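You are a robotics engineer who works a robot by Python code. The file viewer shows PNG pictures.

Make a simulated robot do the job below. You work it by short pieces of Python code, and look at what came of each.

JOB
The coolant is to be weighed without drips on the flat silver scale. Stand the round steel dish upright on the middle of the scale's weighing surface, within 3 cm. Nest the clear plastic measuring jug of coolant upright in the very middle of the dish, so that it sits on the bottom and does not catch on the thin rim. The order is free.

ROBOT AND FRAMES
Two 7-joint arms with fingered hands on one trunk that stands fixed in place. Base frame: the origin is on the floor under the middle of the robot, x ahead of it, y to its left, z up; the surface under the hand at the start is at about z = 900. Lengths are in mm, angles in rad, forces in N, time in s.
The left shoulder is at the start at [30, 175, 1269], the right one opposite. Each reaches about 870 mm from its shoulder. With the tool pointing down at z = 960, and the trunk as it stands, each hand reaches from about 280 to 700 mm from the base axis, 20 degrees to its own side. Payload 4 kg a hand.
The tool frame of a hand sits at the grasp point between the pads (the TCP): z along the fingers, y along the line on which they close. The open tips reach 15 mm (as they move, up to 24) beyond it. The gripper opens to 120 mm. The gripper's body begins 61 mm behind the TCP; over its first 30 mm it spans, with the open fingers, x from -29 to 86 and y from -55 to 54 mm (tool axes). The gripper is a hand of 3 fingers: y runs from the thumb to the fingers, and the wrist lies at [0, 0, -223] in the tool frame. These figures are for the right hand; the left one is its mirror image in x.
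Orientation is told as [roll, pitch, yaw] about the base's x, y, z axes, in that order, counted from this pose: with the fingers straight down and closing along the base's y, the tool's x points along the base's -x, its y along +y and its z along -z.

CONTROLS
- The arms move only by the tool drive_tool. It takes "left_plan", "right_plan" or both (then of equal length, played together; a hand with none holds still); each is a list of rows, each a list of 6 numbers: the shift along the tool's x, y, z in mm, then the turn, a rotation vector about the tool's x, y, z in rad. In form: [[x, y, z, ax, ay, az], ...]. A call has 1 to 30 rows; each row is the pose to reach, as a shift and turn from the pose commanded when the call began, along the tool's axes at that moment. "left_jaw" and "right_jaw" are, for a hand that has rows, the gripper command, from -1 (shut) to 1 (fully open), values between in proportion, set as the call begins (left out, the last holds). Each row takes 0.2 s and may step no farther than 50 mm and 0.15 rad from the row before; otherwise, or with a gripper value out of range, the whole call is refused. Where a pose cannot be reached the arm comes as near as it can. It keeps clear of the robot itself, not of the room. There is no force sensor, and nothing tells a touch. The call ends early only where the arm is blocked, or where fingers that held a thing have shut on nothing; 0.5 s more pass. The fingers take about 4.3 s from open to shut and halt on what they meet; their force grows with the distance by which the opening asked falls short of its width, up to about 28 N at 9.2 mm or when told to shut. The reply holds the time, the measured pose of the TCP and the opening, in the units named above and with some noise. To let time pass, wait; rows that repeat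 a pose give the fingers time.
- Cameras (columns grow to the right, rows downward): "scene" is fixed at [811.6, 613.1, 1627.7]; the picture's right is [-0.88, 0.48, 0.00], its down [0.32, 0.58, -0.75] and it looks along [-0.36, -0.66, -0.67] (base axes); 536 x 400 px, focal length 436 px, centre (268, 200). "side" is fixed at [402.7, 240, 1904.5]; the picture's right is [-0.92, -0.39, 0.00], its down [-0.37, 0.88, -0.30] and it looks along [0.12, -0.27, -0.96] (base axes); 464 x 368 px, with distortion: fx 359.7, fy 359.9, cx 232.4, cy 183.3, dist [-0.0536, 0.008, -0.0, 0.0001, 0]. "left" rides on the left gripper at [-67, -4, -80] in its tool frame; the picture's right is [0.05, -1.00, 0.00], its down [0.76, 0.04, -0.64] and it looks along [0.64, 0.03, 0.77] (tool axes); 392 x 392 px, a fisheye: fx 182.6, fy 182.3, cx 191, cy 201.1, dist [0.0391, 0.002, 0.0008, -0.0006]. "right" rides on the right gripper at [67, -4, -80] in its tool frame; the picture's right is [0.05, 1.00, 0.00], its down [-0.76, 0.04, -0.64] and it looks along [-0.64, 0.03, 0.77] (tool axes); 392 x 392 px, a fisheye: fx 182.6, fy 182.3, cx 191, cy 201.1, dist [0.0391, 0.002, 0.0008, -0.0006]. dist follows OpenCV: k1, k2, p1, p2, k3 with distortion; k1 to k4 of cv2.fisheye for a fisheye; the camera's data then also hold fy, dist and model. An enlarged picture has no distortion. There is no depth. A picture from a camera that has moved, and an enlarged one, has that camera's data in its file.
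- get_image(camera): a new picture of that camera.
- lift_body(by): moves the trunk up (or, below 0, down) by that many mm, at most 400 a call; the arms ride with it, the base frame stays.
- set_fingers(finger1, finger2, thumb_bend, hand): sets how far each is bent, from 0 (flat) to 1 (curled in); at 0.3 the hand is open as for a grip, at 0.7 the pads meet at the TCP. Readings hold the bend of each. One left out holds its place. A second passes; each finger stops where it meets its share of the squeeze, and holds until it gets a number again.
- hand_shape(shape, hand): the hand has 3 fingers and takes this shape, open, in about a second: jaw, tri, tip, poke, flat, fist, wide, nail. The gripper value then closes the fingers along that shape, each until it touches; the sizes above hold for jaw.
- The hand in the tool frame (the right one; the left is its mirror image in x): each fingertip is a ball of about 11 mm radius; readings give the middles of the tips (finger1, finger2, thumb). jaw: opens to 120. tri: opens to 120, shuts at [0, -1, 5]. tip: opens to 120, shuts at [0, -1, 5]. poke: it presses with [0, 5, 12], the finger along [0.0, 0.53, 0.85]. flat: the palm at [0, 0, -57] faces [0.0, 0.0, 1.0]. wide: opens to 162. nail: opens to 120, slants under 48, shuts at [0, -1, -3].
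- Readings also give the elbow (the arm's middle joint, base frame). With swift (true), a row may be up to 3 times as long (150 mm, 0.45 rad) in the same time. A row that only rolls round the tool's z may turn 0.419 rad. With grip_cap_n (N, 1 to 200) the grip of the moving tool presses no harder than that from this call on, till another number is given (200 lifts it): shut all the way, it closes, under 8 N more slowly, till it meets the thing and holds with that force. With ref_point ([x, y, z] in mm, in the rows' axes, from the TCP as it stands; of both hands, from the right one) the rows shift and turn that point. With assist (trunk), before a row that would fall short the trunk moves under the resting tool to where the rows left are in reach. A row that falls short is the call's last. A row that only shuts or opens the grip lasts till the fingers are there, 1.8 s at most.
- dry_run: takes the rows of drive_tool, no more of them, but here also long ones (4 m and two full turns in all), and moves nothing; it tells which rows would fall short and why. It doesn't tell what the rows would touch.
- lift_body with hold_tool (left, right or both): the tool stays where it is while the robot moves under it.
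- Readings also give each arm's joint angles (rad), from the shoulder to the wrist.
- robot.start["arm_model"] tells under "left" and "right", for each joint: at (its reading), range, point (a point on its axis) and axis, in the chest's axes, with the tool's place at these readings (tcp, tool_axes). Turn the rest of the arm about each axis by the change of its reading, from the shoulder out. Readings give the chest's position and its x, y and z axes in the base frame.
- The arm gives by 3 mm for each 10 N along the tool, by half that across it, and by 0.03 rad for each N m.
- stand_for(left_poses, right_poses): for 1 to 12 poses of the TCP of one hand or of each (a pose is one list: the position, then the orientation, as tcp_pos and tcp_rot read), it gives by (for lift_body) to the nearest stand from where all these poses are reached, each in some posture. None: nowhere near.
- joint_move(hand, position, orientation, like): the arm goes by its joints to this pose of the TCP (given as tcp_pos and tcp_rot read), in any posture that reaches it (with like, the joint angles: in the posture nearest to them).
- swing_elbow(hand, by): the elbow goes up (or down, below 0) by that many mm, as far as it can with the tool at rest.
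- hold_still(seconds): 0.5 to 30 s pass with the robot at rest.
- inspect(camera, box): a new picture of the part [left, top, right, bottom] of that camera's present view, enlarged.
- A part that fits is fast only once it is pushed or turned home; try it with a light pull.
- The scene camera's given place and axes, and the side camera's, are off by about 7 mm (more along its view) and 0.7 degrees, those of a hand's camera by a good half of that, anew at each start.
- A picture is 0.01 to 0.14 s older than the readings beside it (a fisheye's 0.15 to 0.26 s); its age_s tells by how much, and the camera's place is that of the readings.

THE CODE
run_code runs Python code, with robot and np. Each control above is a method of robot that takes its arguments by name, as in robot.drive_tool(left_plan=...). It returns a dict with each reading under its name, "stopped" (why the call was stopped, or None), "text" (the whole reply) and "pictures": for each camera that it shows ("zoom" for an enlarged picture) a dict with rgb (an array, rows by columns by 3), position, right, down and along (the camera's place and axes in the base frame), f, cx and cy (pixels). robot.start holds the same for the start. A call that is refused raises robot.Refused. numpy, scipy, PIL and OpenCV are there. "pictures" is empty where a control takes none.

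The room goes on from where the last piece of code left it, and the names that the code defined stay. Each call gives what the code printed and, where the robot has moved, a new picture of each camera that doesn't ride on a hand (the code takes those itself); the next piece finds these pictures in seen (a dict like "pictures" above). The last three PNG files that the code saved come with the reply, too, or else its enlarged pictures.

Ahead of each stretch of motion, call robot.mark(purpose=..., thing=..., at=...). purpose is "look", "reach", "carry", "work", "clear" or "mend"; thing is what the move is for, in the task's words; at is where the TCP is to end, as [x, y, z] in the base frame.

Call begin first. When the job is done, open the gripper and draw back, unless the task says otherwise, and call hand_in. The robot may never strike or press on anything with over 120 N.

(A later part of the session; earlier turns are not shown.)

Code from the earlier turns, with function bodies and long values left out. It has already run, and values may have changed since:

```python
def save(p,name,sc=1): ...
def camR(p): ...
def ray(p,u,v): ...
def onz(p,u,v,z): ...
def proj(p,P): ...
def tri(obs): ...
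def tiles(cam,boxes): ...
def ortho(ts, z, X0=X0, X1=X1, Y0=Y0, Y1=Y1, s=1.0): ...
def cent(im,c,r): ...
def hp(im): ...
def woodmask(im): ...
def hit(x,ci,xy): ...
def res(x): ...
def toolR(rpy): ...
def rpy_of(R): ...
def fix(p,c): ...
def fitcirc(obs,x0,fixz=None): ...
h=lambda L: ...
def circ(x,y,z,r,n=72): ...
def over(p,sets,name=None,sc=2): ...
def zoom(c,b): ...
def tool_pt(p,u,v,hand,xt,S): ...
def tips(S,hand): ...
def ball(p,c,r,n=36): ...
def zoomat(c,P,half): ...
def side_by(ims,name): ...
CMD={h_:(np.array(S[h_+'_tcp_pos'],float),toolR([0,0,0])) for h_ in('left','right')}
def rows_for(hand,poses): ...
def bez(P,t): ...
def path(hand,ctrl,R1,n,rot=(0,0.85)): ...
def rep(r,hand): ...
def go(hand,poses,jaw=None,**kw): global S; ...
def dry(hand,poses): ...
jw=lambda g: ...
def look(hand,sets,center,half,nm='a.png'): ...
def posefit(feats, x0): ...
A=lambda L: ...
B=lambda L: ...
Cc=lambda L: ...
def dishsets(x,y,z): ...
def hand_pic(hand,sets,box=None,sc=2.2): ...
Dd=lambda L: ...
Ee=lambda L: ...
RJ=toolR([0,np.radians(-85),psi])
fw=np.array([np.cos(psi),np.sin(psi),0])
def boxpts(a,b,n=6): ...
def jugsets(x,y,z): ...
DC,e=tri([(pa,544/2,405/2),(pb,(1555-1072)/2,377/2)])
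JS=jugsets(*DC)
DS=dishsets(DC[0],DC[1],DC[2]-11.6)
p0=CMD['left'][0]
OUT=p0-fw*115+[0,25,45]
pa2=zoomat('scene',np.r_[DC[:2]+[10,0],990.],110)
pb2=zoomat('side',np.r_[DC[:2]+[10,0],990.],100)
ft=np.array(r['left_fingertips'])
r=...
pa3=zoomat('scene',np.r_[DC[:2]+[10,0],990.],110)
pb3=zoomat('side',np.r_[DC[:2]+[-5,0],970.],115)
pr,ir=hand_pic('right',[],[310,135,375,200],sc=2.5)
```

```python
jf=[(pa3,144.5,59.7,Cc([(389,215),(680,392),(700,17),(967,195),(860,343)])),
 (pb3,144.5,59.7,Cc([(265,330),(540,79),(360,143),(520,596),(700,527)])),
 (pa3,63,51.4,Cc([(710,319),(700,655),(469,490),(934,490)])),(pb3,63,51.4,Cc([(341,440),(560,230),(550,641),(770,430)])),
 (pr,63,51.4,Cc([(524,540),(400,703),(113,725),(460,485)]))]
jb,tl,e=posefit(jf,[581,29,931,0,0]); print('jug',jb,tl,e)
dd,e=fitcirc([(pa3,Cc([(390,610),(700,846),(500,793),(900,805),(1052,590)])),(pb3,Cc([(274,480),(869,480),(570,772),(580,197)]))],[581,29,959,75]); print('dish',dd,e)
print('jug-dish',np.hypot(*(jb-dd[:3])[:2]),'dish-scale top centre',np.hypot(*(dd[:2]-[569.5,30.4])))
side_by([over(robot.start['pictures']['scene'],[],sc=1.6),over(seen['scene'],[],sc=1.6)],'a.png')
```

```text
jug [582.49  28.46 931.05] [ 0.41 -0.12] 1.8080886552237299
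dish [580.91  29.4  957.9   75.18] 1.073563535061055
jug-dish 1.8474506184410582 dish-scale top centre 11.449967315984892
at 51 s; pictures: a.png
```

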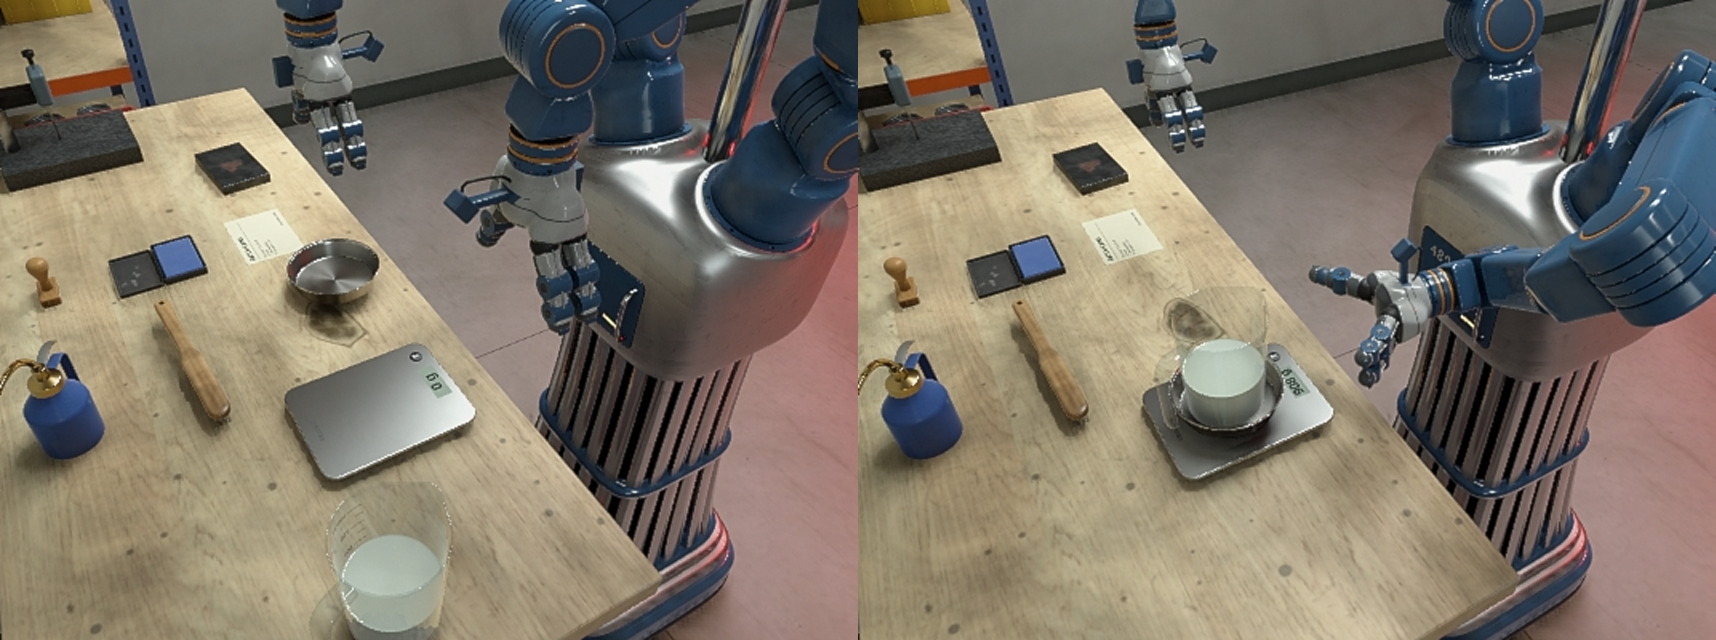

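Request:
hand_in()

```text
Handed in.
```

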